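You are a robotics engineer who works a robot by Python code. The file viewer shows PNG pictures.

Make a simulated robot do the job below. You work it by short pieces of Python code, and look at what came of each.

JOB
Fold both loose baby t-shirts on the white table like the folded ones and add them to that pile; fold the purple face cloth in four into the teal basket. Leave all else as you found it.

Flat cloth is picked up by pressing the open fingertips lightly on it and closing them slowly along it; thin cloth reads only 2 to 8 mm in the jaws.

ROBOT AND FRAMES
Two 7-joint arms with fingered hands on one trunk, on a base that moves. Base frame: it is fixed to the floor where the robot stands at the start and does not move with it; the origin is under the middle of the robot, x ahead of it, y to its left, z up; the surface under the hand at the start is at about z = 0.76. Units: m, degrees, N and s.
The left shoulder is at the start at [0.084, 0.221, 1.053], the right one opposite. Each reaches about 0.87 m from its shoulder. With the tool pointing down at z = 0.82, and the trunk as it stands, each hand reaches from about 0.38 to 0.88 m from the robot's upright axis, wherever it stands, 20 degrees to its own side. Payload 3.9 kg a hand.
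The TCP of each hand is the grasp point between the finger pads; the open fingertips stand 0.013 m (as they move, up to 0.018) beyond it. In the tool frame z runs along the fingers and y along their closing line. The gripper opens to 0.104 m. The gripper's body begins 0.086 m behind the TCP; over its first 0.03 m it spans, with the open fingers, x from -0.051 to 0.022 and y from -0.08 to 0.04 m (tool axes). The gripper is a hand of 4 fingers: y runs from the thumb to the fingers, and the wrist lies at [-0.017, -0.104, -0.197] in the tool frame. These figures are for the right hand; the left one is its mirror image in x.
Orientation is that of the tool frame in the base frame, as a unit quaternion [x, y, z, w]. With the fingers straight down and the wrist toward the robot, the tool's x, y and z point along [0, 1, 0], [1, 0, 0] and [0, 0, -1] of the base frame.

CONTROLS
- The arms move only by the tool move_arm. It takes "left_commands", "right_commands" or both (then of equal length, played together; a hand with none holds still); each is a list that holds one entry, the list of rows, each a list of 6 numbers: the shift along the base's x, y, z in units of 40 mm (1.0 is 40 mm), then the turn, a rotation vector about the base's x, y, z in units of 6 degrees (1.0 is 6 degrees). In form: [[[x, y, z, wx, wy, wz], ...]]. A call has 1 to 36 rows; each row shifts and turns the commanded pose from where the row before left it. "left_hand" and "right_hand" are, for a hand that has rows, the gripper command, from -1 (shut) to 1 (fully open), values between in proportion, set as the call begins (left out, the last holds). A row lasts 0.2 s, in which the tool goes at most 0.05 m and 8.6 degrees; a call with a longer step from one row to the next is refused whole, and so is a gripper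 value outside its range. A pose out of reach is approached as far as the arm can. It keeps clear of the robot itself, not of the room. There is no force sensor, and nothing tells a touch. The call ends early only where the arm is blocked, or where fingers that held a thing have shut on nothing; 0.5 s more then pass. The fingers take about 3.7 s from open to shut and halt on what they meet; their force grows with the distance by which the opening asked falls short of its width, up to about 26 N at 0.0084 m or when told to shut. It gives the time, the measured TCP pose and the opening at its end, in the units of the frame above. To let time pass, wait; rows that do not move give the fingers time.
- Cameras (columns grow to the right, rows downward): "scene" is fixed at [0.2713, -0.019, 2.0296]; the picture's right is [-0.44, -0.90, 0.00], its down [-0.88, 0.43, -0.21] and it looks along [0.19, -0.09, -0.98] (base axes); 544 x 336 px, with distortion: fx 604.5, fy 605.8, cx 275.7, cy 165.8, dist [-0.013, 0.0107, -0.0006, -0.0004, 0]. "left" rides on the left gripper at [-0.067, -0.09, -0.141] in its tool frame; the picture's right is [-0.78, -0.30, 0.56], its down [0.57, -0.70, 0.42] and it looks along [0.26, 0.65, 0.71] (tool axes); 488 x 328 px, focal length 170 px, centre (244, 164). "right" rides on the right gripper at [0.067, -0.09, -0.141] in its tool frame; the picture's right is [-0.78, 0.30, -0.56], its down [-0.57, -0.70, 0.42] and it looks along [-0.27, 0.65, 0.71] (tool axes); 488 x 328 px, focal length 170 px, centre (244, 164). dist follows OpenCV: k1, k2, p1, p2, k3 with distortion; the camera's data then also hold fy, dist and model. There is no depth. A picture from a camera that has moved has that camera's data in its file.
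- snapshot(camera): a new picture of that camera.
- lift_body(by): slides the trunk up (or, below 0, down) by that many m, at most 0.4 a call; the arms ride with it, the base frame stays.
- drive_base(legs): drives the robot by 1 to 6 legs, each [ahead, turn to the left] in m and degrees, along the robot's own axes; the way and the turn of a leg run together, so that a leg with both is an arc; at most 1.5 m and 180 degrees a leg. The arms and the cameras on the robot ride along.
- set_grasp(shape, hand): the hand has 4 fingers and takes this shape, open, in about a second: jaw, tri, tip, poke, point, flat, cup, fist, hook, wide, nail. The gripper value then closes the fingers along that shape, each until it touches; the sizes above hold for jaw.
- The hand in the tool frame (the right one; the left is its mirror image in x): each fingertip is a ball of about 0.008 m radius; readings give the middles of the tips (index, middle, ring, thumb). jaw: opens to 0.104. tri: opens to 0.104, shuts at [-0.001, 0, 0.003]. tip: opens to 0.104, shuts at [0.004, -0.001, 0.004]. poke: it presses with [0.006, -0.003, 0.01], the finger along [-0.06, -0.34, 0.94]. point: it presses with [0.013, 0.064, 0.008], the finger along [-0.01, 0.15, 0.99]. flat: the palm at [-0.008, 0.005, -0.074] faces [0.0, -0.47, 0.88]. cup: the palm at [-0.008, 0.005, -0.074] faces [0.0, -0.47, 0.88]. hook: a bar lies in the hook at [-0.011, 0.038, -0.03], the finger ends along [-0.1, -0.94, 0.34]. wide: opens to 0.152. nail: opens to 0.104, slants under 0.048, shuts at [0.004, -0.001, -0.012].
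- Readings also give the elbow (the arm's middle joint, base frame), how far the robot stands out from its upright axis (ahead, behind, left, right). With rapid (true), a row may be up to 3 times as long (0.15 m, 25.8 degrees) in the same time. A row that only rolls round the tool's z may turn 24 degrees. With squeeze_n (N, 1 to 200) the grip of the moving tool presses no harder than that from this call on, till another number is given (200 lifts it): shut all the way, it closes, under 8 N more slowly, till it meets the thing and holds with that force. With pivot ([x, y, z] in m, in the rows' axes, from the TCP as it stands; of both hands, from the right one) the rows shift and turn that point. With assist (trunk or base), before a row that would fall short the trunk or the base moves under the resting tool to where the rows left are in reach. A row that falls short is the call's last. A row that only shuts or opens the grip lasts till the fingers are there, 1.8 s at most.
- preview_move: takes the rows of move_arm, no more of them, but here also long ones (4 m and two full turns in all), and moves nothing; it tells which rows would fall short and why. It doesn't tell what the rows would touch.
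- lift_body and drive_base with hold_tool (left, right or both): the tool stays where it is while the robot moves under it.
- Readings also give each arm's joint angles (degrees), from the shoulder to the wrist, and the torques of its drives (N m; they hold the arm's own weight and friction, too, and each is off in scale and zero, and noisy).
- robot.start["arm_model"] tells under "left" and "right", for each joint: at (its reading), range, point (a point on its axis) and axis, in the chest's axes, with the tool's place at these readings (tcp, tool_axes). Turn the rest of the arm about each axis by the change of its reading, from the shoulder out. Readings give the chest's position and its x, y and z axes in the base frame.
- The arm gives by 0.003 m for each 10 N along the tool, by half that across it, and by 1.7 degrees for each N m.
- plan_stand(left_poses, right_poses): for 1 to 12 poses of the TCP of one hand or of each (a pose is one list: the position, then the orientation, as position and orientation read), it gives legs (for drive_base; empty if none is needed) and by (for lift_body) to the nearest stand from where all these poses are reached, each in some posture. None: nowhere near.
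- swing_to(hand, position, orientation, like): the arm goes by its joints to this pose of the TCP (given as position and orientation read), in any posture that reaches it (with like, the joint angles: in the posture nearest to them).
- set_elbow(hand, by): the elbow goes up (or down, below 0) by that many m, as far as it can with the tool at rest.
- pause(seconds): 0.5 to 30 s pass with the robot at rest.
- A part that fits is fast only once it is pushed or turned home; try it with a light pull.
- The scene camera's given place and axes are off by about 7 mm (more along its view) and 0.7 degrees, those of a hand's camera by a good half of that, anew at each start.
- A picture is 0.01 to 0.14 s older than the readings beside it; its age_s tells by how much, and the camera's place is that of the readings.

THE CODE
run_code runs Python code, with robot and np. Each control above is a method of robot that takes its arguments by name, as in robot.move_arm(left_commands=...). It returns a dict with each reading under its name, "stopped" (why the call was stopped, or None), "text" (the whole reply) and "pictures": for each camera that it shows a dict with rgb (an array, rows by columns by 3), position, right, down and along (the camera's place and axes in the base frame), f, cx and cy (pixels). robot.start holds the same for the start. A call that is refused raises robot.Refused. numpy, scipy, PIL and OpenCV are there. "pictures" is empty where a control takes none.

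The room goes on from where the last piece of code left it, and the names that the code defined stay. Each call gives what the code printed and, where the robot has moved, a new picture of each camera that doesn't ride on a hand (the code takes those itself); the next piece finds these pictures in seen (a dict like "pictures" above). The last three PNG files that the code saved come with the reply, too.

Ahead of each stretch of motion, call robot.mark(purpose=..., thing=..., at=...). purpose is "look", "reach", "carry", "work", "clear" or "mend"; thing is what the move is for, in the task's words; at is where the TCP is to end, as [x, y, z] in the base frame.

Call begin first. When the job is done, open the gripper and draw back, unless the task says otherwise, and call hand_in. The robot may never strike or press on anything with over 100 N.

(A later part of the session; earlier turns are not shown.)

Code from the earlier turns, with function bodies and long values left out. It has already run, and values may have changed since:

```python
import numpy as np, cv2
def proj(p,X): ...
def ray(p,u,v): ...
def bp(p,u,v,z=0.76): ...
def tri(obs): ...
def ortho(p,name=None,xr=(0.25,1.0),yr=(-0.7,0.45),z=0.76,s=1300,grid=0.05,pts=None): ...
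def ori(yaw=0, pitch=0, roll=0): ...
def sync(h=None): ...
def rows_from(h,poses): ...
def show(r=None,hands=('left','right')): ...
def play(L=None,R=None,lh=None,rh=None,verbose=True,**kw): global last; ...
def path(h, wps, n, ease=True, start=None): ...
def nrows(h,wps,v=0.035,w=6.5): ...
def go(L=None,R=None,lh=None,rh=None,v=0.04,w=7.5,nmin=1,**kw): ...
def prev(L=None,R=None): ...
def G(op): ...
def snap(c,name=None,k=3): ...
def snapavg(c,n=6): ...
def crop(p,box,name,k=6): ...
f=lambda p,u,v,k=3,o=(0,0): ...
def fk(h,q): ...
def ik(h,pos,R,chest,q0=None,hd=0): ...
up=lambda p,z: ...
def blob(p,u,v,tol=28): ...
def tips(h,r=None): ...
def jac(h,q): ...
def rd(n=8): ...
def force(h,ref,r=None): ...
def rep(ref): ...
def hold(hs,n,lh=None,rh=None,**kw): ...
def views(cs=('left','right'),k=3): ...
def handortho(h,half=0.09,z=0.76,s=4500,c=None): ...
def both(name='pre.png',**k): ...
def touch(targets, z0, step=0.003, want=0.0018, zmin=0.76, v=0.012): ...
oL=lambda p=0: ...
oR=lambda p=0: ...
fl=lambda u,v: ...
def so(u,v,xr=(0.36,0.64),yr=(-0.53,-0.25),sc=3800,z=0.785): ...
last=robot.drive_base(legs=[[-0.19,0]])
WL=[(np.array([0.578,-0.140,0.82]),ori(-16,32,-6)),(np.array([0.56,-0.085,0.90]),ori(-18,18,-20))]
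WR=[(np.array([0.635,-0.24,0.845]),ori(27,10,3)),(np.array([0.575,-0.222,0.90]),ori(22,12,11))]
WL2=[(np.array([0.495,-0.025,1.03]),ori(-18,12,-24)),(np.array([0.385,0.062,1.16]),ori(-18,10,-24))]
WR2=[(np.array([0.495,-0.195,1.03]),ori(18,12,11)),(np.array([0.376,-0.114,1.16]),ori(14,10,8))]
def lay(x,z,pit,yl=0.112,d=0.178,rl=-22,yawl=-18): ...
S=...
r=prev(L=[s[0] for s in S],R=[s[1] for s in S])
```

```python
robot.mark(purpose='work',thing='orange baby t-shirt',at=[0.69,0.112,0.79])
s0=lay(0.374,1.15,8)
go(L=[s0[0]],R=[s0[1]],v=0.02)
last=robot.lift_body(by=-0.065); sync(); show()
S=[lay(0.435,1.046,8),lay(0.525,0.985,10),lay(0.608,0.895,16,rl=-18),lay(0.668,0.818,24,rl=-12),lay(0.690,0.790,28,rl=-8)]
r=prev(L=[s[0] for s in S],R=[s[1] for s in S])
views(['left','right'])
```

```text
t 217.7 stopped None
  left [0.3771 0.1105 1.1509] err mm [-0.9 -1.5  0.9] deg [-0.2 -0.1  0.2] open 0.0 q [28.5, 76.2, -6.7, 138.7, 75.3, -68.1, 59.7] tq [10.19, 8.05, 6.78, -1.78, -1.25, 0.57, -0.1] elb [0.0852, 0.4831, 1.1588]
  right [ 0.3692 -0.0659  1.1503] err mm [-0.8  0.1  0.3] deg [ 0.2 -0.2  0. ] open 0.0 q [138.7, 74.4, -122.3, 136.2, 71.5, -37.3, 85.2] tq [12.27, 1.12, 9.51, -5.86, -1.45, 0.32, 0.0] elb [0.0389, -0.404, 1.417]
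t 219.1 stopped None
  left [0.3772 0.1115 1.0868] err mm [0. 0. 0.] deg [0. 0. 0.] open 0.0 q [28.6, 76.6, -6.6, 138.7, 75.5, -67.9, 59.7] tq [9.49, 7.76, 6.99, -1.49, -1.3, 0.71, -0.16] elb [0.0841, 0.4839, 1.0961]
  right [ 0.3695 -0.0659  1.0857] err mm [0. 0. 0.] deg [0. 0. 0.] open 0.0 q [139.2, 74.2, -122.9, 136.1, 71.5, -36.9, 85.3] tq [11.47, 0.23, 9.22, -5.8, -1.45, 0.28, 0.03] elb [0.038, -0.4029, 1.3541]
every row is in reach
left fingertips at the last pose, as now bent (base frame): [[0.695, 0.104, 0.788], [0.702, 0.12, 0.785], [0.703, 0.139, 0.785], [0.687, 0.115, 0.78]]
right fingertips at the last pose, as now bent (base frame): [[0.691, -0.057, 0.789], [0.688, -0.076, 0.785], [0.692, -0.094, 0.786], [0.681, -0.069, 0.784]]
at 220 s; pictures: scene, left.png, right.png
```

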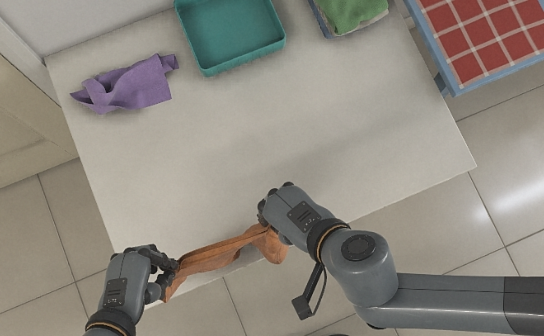

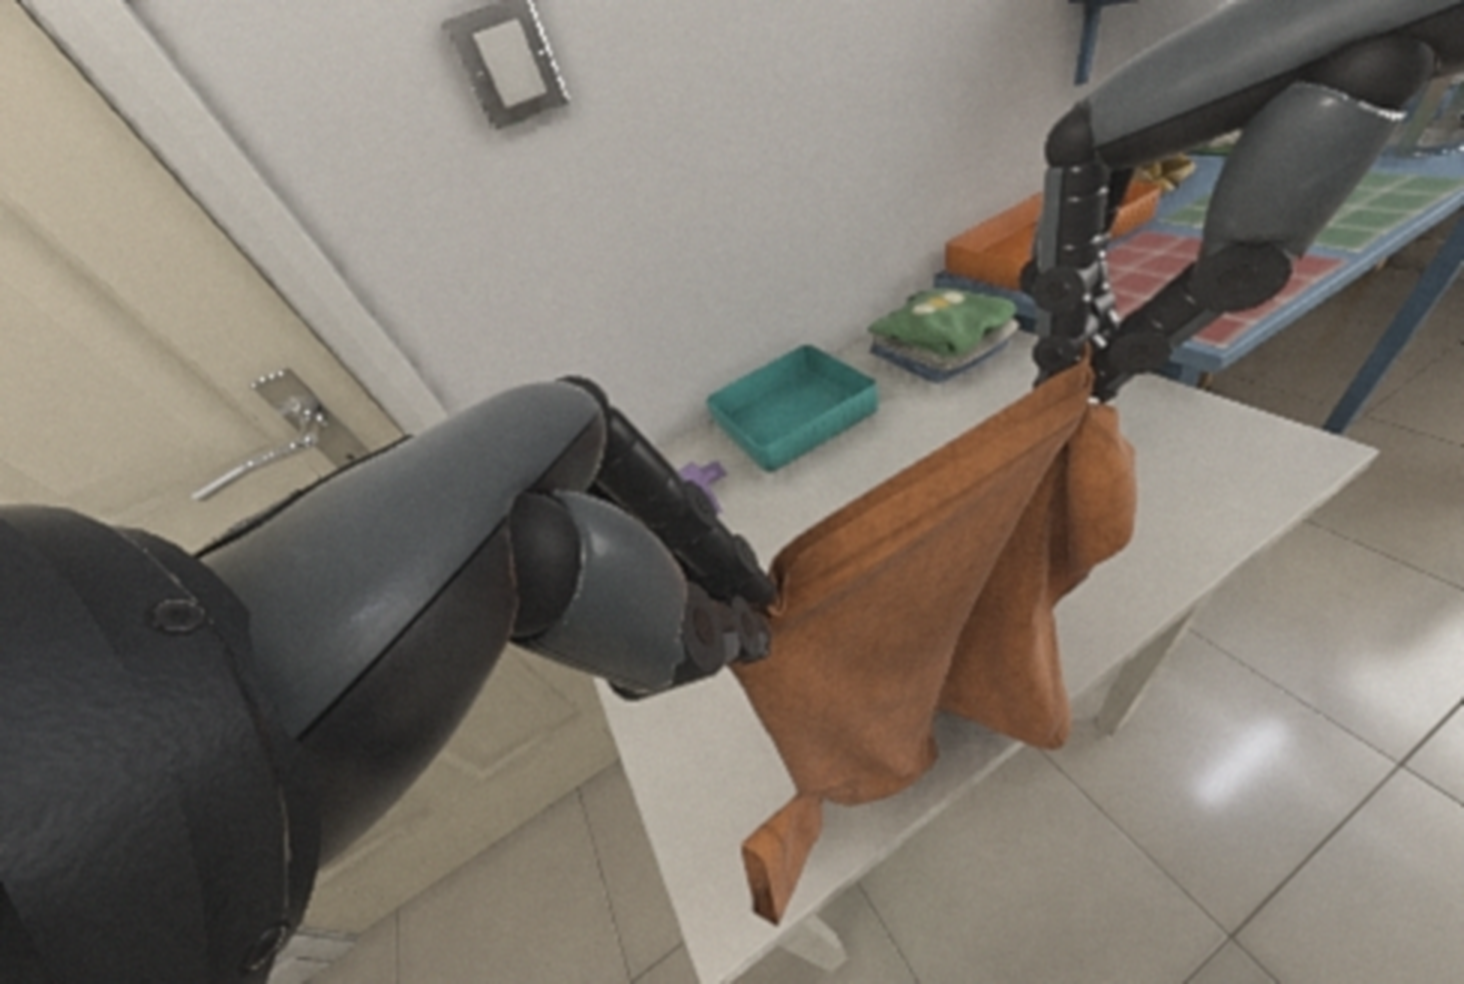

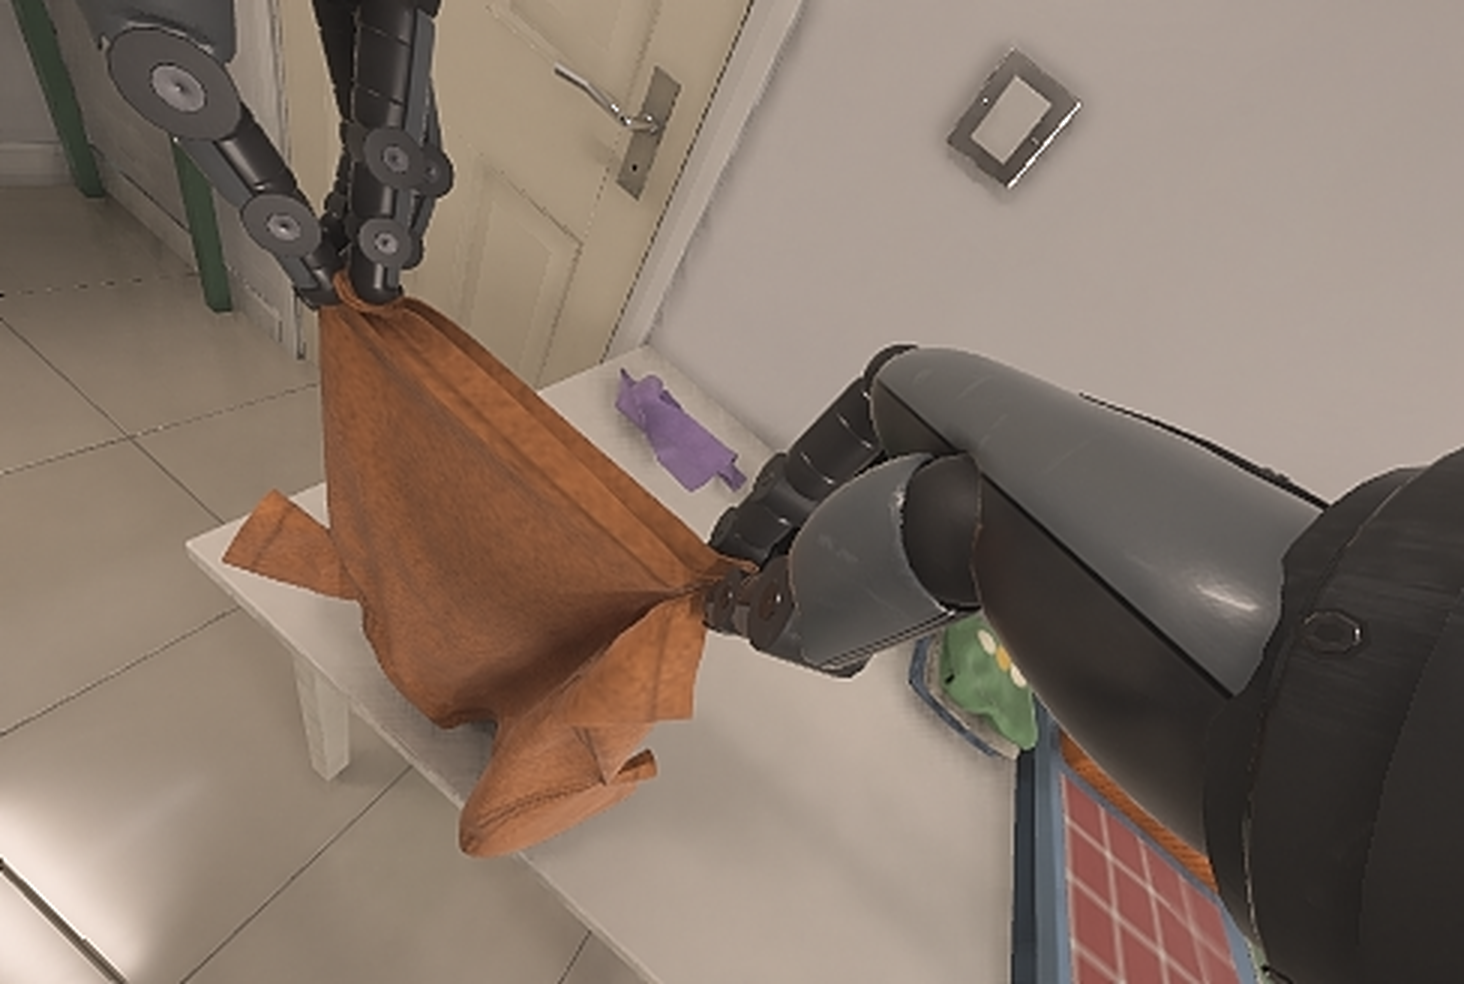

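```python
S=[lay(0.385,1.058,8),lay(0.44,1.034,8),lay(0.525,0.975,10),lay(0.608,0.89,16,rl=-18),lay(0.668,0.818,24,rl=-12),lay(0.690,0.790,28,rl=-8)]
go(L=[s[0] for s in S],R=[s[1] for s in S],v=0.03)
p=snapavg('scene',4)
ortho(p,'o.png',xr=(0.3,0.8),yr=(-0.3,0.3),s=2000)
views(['left','right'])
```

```text
t 224.6 stopped None
  left [0.6941 0.1115 0.7892] err mm [ 0.1 -0.5 -0.8] deg [ 0.6 -0.  -0.1] open 0.0 q [45.4, 27.1, -41.5, 52.6, 29.1, -15.6, 31.2] tq [18.27, 5.72, 5.17, 3.85, -0.96, 0.8, -0.02] elb [0.194, 0.285, 0.969]
  right [ 0.6848 -0.0655  0.7887] err mm [-1.2  0.5 -1.3] deg [ 0.1  0.3 -0. ] open 0.0 q [62.8, 7.9, -69.9, 19.2, -6.5, 0.3, 90.2] tq [22.21, 3.7, 4.84, 1.45, 0.14, 0.29, -0.01] elb [0.1872, -0.2061, 1.0071]
at 225 s; pictures: scene, o.png, left.png, right.png
```

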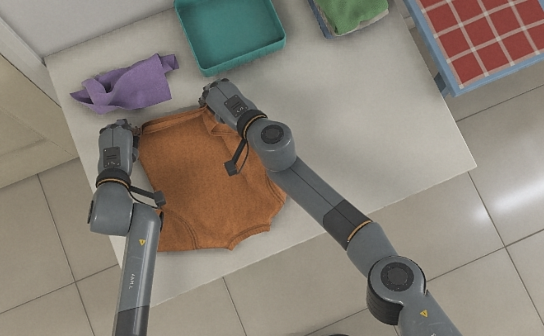

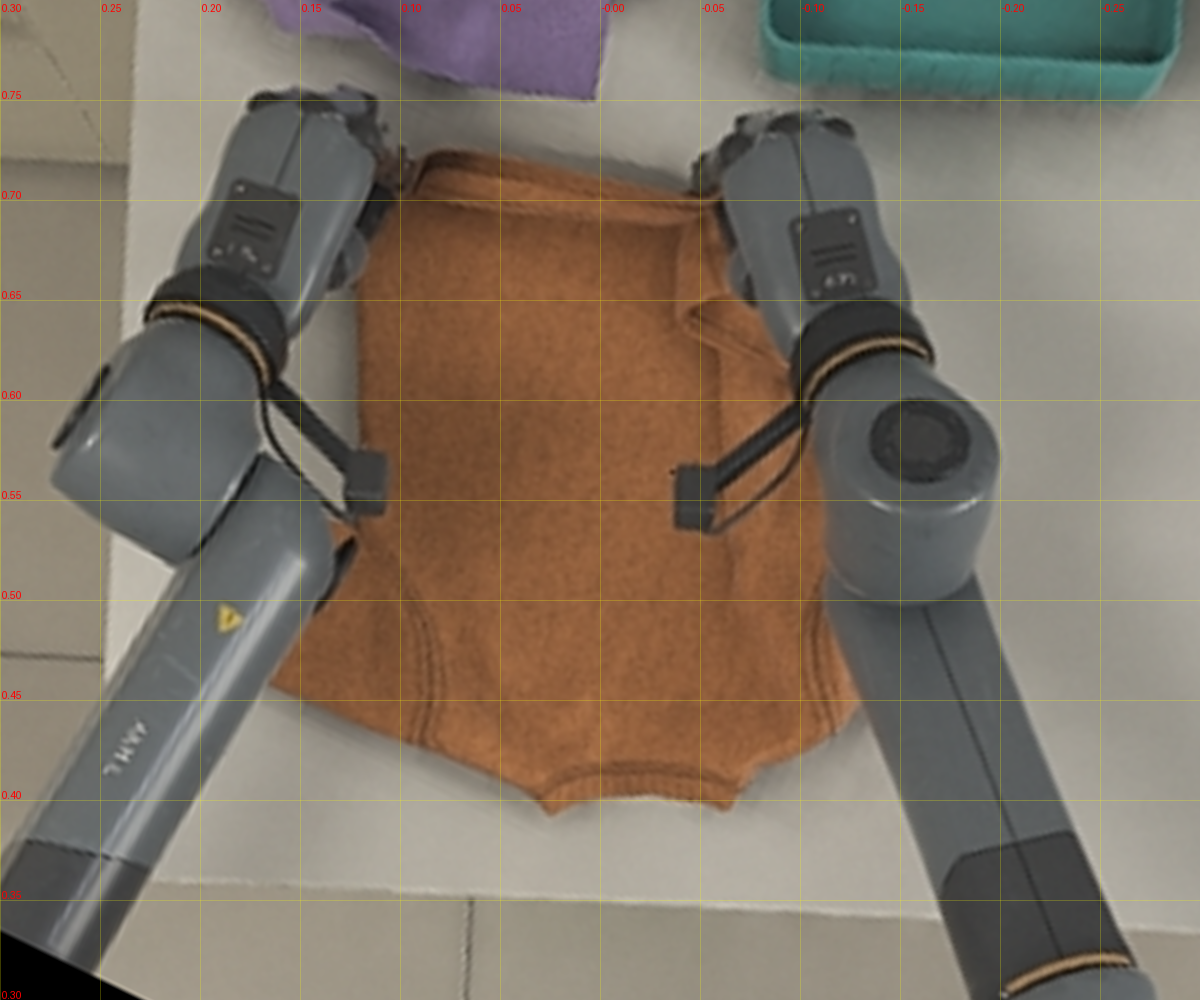

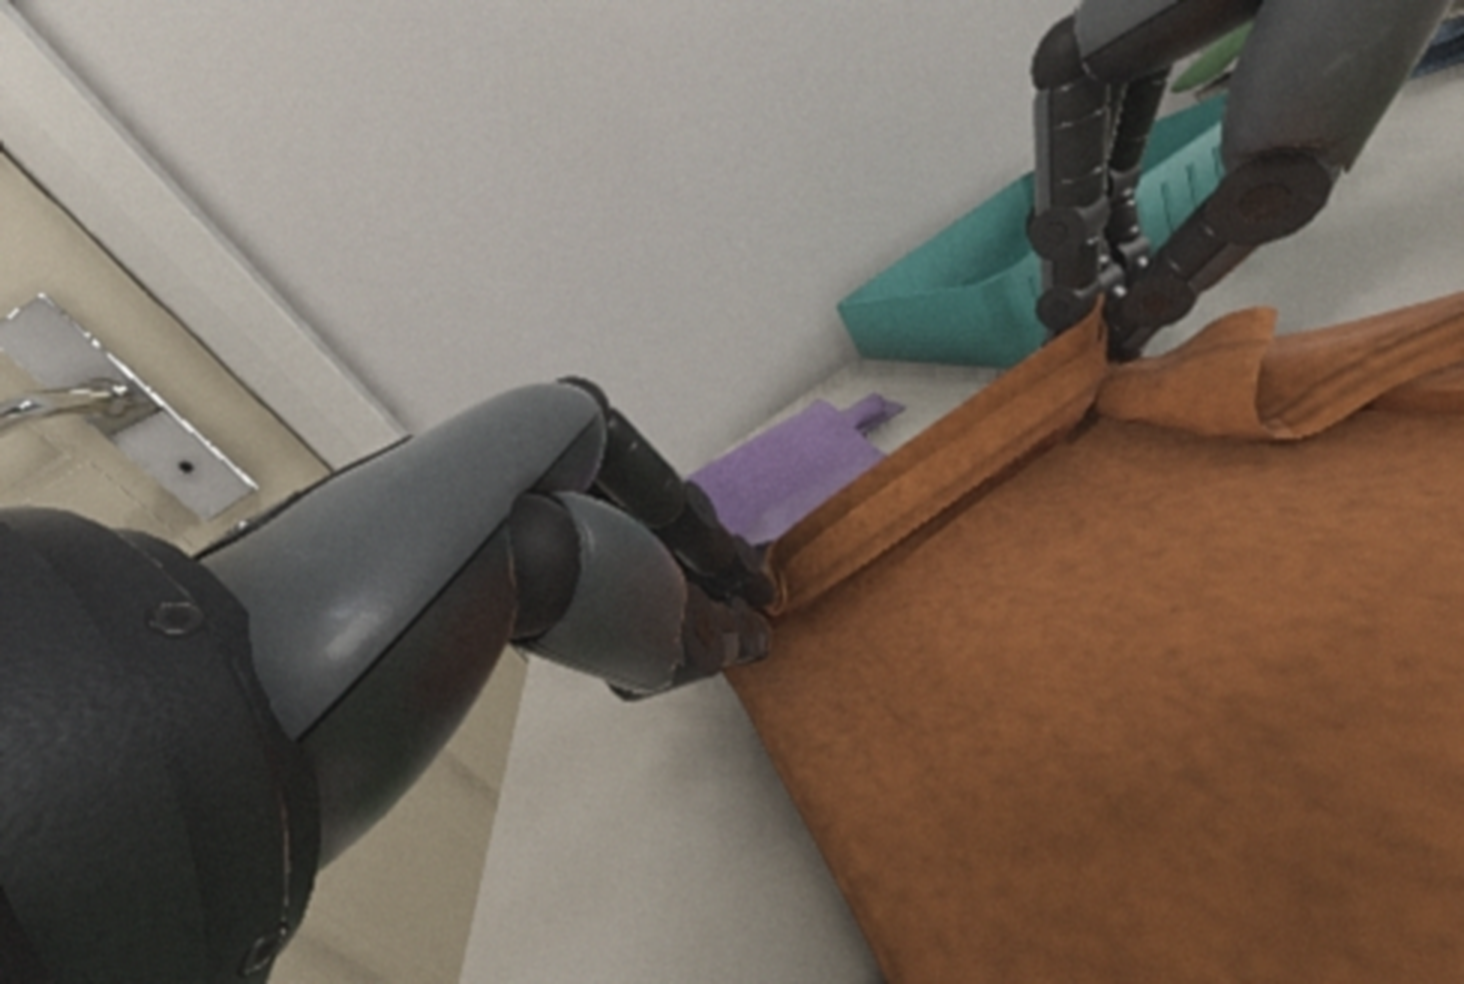

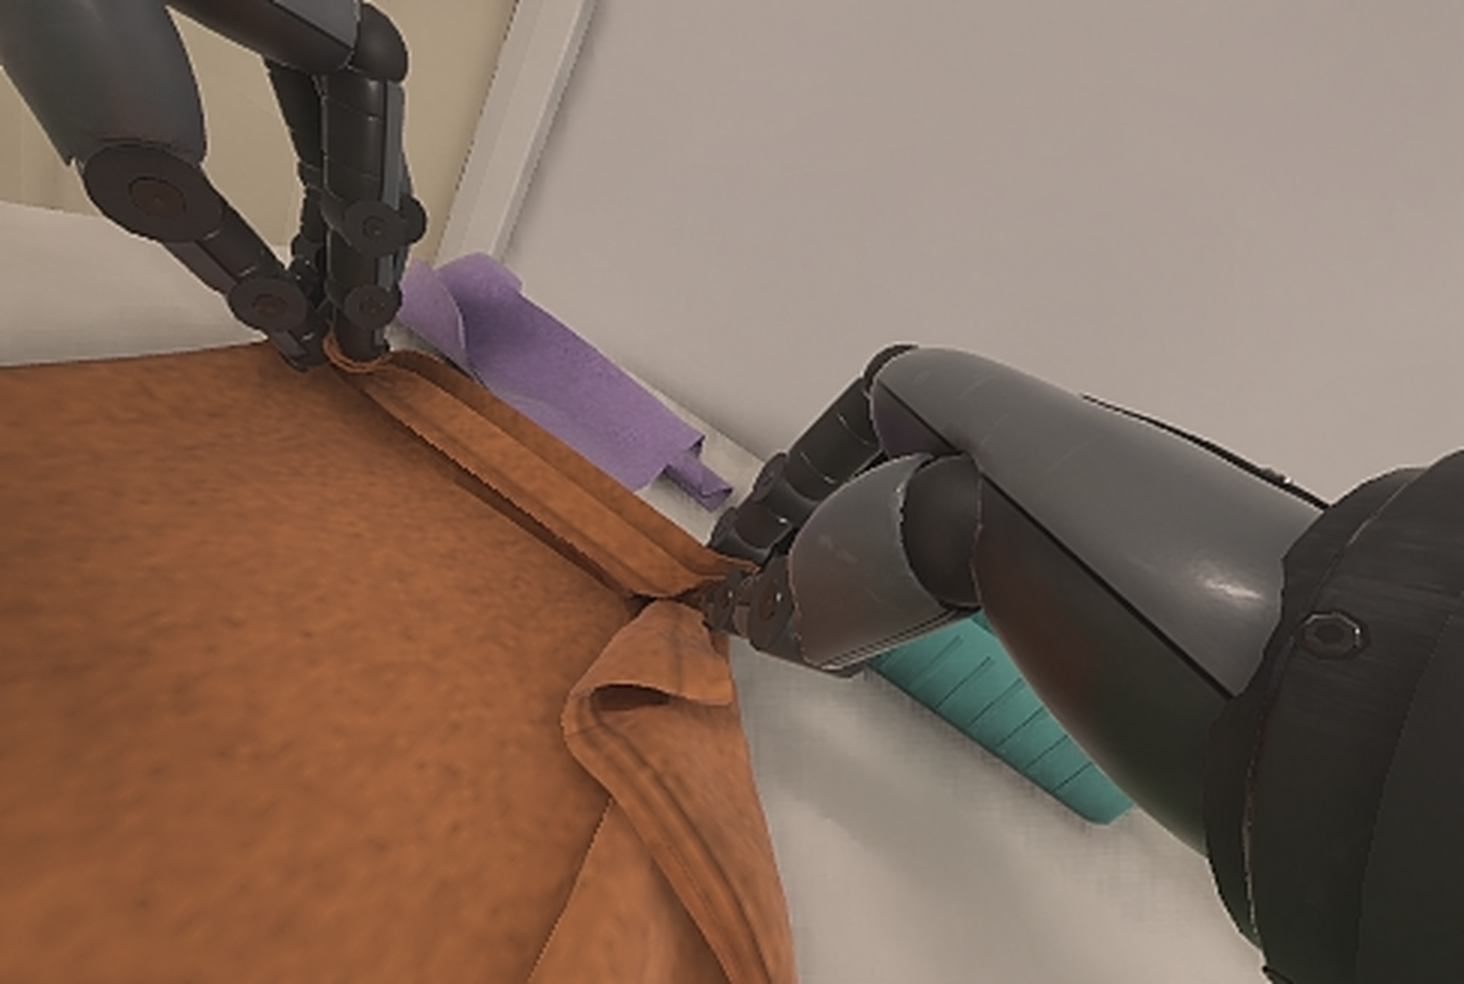

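```python
robot.mark(purpose='clear',thing='orange baby t-shirt',at=[0.69,0.112,0.79])
hold('lr',1,G(0.03),G(0.03))
views(['left','right'])
```

```text
t 226.6 stopped None
  left [0.6942 0.1118 0.7889] err mm [ 0.2 -0.2 -1.1] deg [ 0.5  0.  -0.1] open 0.0302 q [45.4, 27.2, -41.5, 52.6, 29.1, -15.7, 31.2] tq [18.49, 5.43, 4.81, 3.78, -0.81, 0.96, -0.06] elb [0.194, 0.2861, 0.969]
  right [ 0.6854 -0.0663  0.7895] err mm [-0.6 -0.3 -0.5] deg [ 0.   0.4 -0.1] open 0.0301 q [62.9, 8.0, -69.8, 19.2, -6.5, 0.3, 90.1] tq [21.65, 3.4, 4.48, 2.1, -0.04, 0.3, 0.02] elb [0.187, -0.2059, 1.0079]
at 227 s; pictures: scene, left.png, right.png
```

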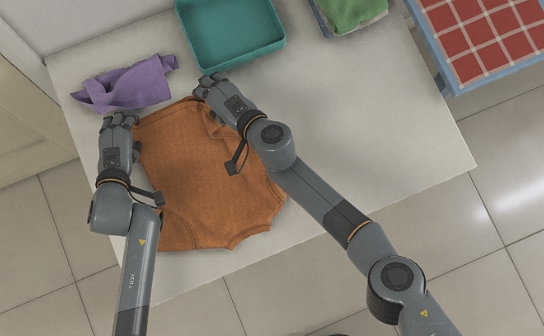

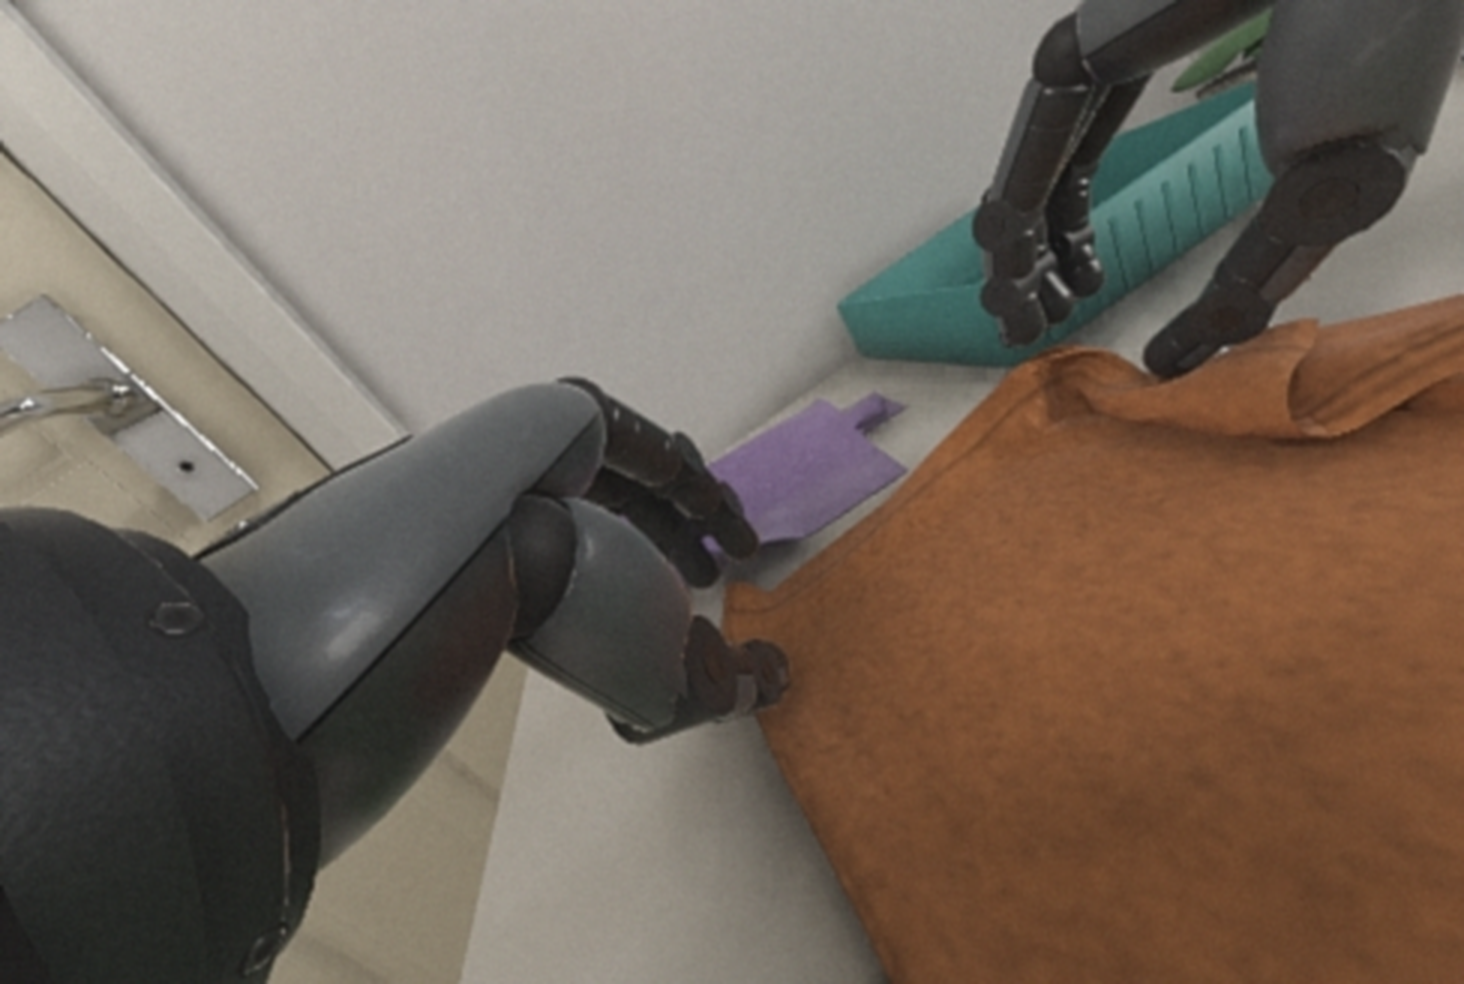

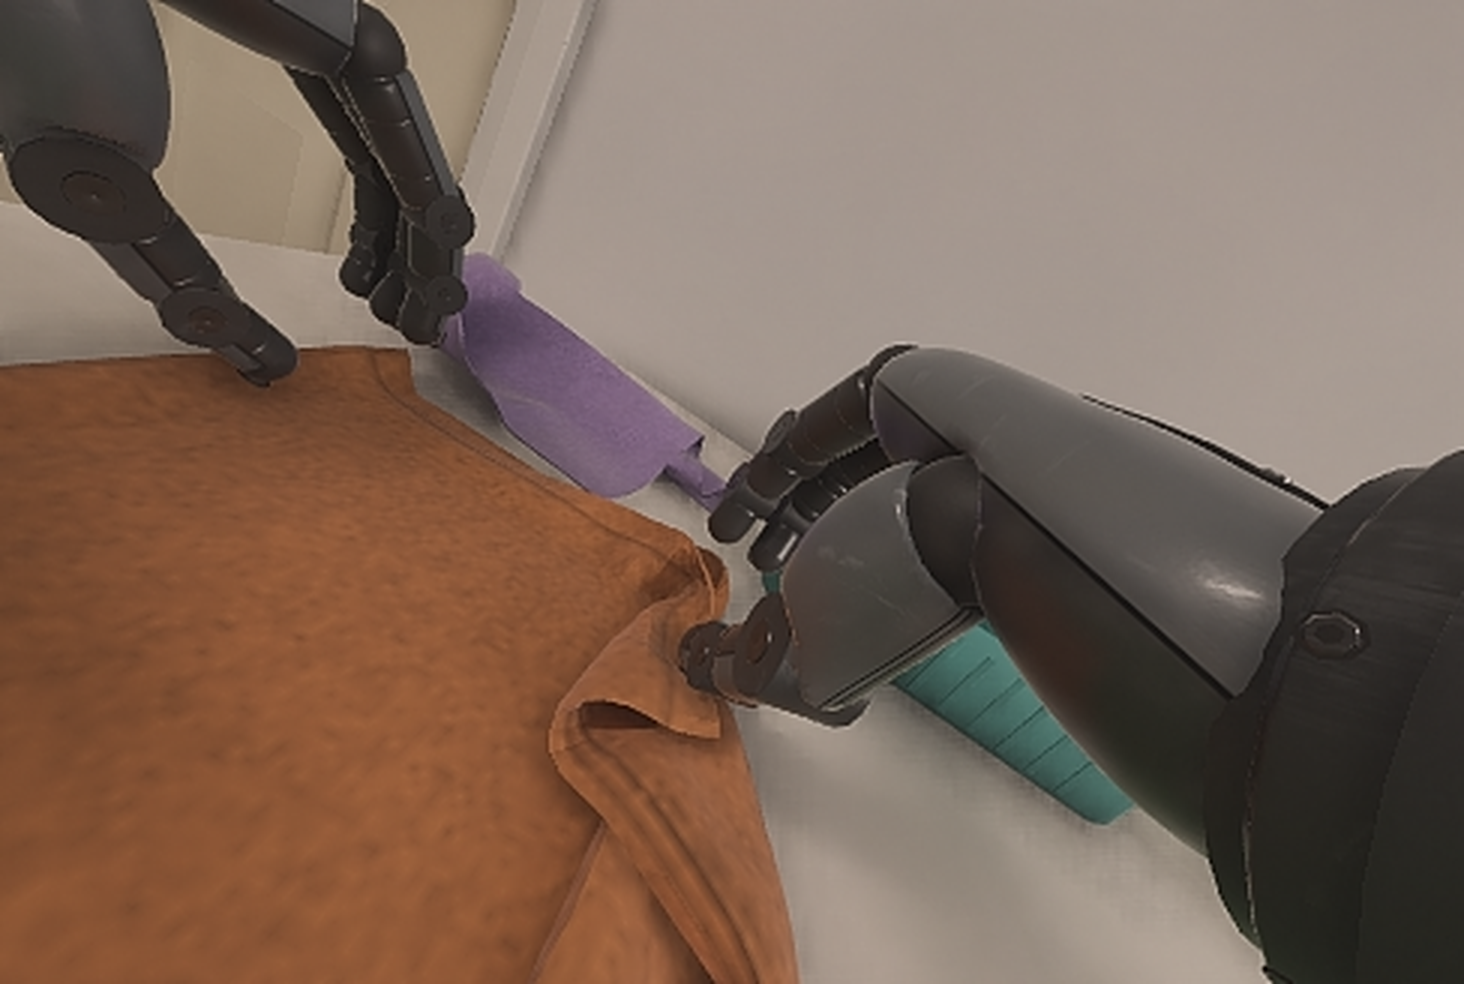

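```python
WL=[(np.array([0.69,0.115,0.825]),ori(-20,26,-8)),(np.array([0.655,0.12,0.90]),ori(-58,14,0))]
WR=[(np.array([0.68,-0.07,0.83]),ori(14,27,8)),(np.array([0.61,-0.17,0.89]),ori(35,18,4)),(np.array([0.53,-0.29,0.88]),ori(62,8,0))]
r=prev(L=WL+[WL[-1]],R=WR)
if 'every row is in reach' in r['text']:
    robot.mark(purpose='reach',thing='orange baby t-shirt',at=[0.53,-0.29,0.88])
    go(L=WL,R=WR)
    last=robot.drive_base(legs=[[0.185,0]],hold_tool='both'); sync(); show(); print(last['robot x, y, heading'])
    p=snapavg('scene',6)
    ortho(p,'o.png',xr=(0.3,0.8),yr=(-0.3,0.3),s=2200)
    views(['left','right'])
```

```text
every row is in reach
left fingertips at the last pose, as now bent (base frame): [[0.659, 0.095, 0.901], [0.676, 0.106, 0.901], [0.693, 0.117, 0.904], [0.643, 0.139, 0.89]]
right fingertips at the last pose, as now bent (base frame): [[0.532, -0.265, 0.879], [0.55, -0.275, 0.879], [0.567, -0.285, 0.882], [0.518, -0.311, 0.873]]
t 229.7 stopped None
  left [0.6548 0.1193 0.8989] err mm [-0.2 -0.7 -1.1] deg [ 0.1 -0.2 -0.4] open 0.0301 q [66.5, 39.0, -44.7, 48.0, 100.8, -55.5, -47.1] tq [20.45, 8.13, 5.46, 2.23, -0.14, 0.7, -0.02] elb [0.2421, 0.306, 1.0832]
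  right [ 0.5293 -0.2902  0.8791] err mm [-0.7 -0.2 -0.9] deg [-0.2  0.1 -0.1] open 0.0301 q [84.2, 57.5, -116.1, 53.8, -2.8, 53.4, 84.8] tq [20.87, 5.86, 9.2, -5.15, 1.64, 0.17, 0.05] elb [0.1519, -0.407, 1.1641]
t 234.0 stopped None
  left [0.6494 0.1209 0.8993] err mm [0. 0. 0.] deg [0. 0. 0.] open 0.0301 q [42.0, 76.6, -46.8, 113.4, 92.8, -36.2, -14.8] tq [13.22, 8.54, 8.71, -0.12, -0.62, 0.82, -0.06] elb [0.294, 0.4529, 1.1028]
  right [ 0.5247 -0.2891  0.8796] err mm [0. 0. 0.] deg [0. 0. 0.] open 0.0301 q [87.9, 93.0, -117.7, 105.8, -20.2, 34.3, 89.1] tq [12.38, 3.77, 11.8, -1.35, 1.3, 0.12, 0.01] elb [0.1849, -0.5059, 1.2151]
[0.0464, -0.0046, -5.2]
at 234 s; pictures: scene, o.png, left.png, right.png
```

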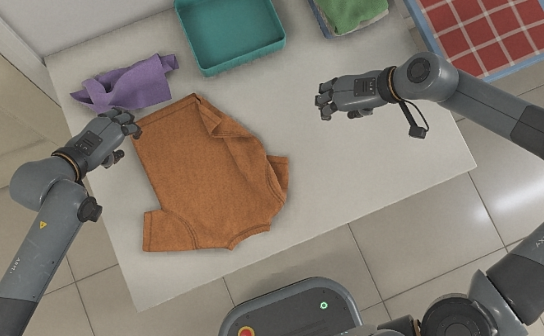

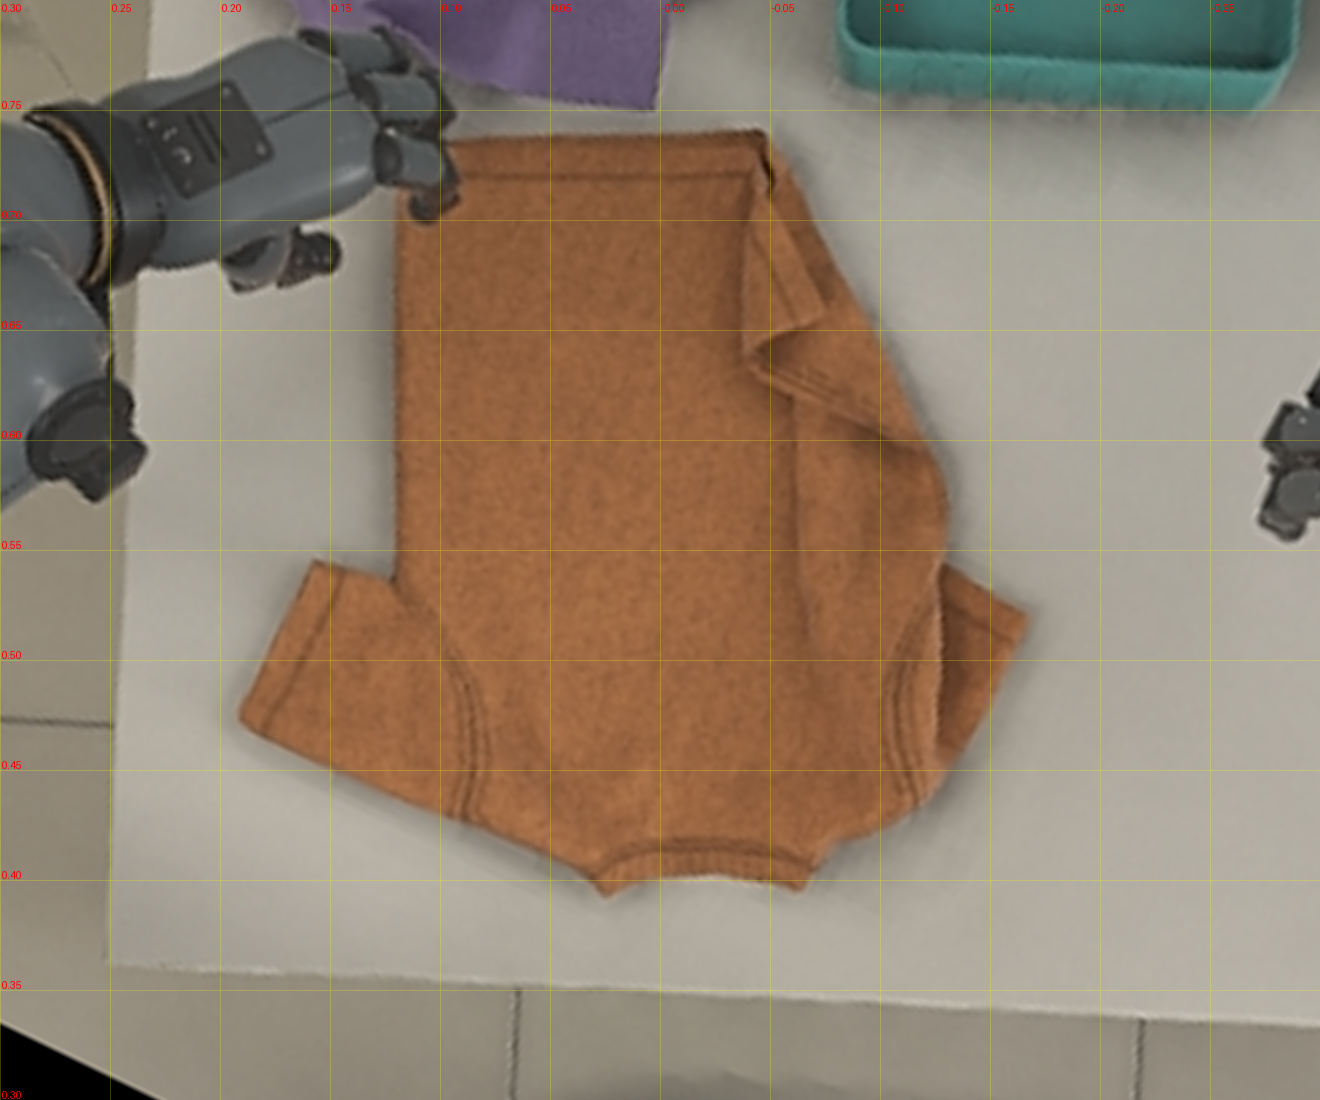

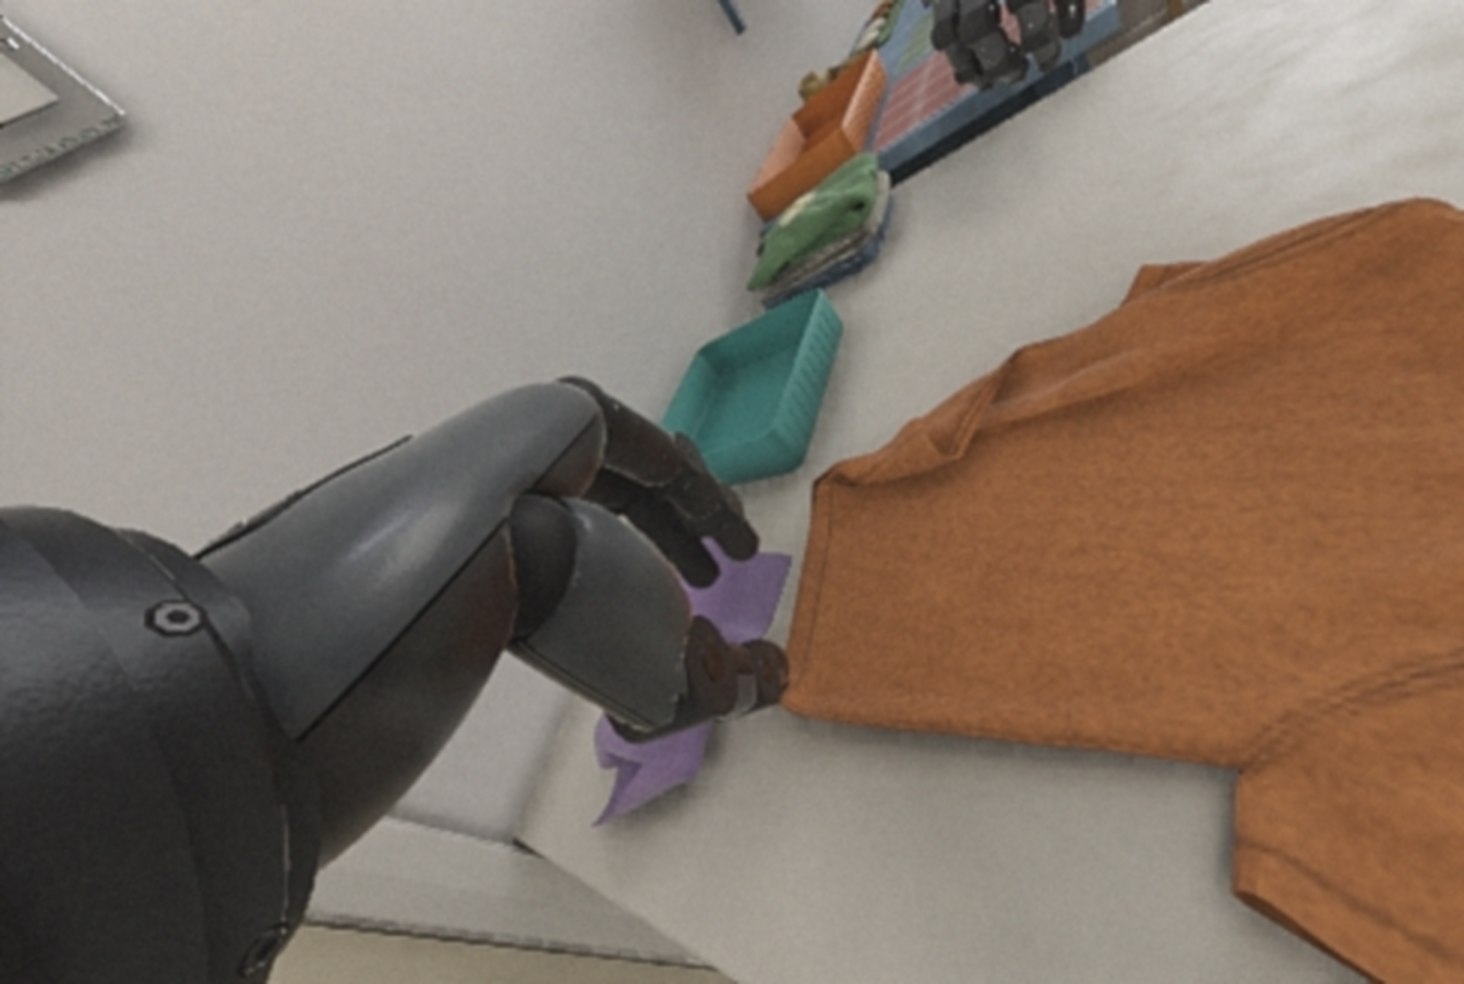

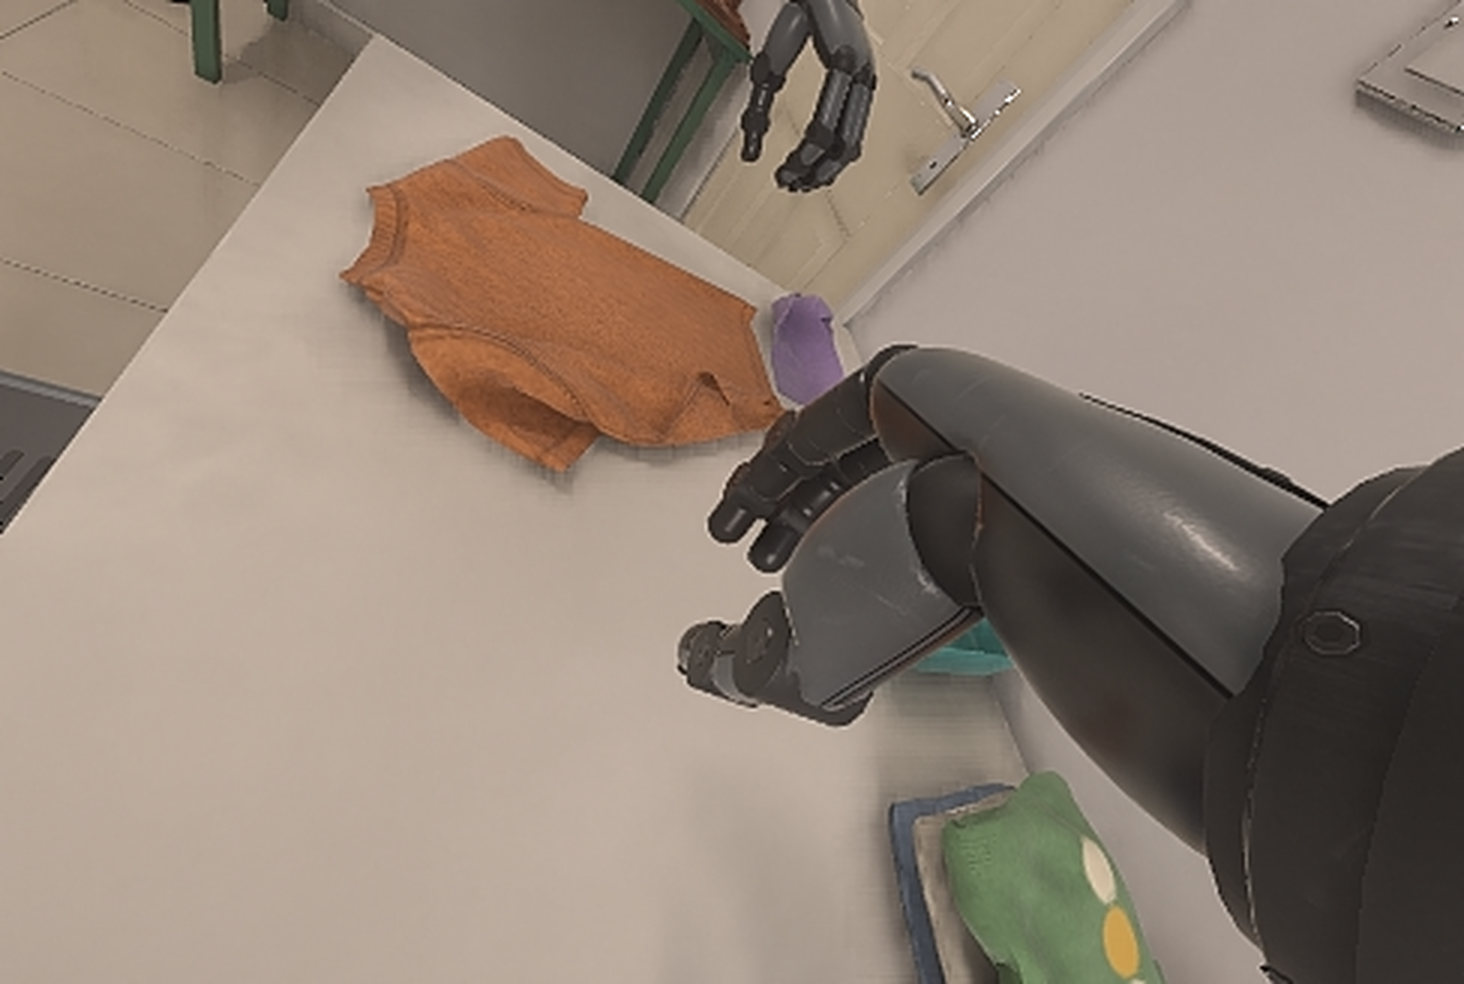

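```python
W=[(np.array([0.508,-0.175,0.815]),ori(88,0))]
r=prev(R=W+[(np.array([0.508,-0.158,0.769]),ori(88,0)),(np.array([0.47,-0.225,0.785]),ori(70,0)),(np.array([0.43,-0.30,0.785]),ori(70,0))])
if 'every row is in reach' in r['text']:
    robot.mark(purpose='reach',thing='orange baby t-shirt',at=[0.508,-0.158,0.769])
    go(R=W,rh=G(0.028))
    pr=snapavg('right',6)
    T=tips('right')
    ortho(pr,'or.png',xr=(0.42,0.62),yr=(-0.24,-0.04),z=0.765,s=5000,pts=T)
    views(['right'])
    print(T)
```

```text
every row is in reach
right fingertips at the last pose, as now bent (base frame): [[0.43, -0.275, 0.781], [0.449, -0.282, 0.781], [0.467, -0.29, 0.784], [0.422, -0.323, 0.782]]
t 235.6 stopped None
  right [ 0.5087 -0.1752  0.8145] err mm [ 0.7 -0.2 -0.5] deg [-0.1  0.2  0.2] open 0.0277 q [88.4, 69.4, -118.2, 99.8, -29.1, 36.8, 87.6] tq [15.44, 4.62, 11.52, -0.62, 1.42, 0.04, -0.02] elb [0.2911, -0.457, 1.1949]
[[ 0.49970547 -0.15260729  0.8112925 ]
 [ 0.52059221 -0.15337557  0.81140979]
 [ 0.54098448 -0.15422372  0.81362925]
 [ 0.50764474 -0.19838487  0.8112491 ]]
at 236 s; pictures: scene, or.png, right.png
```

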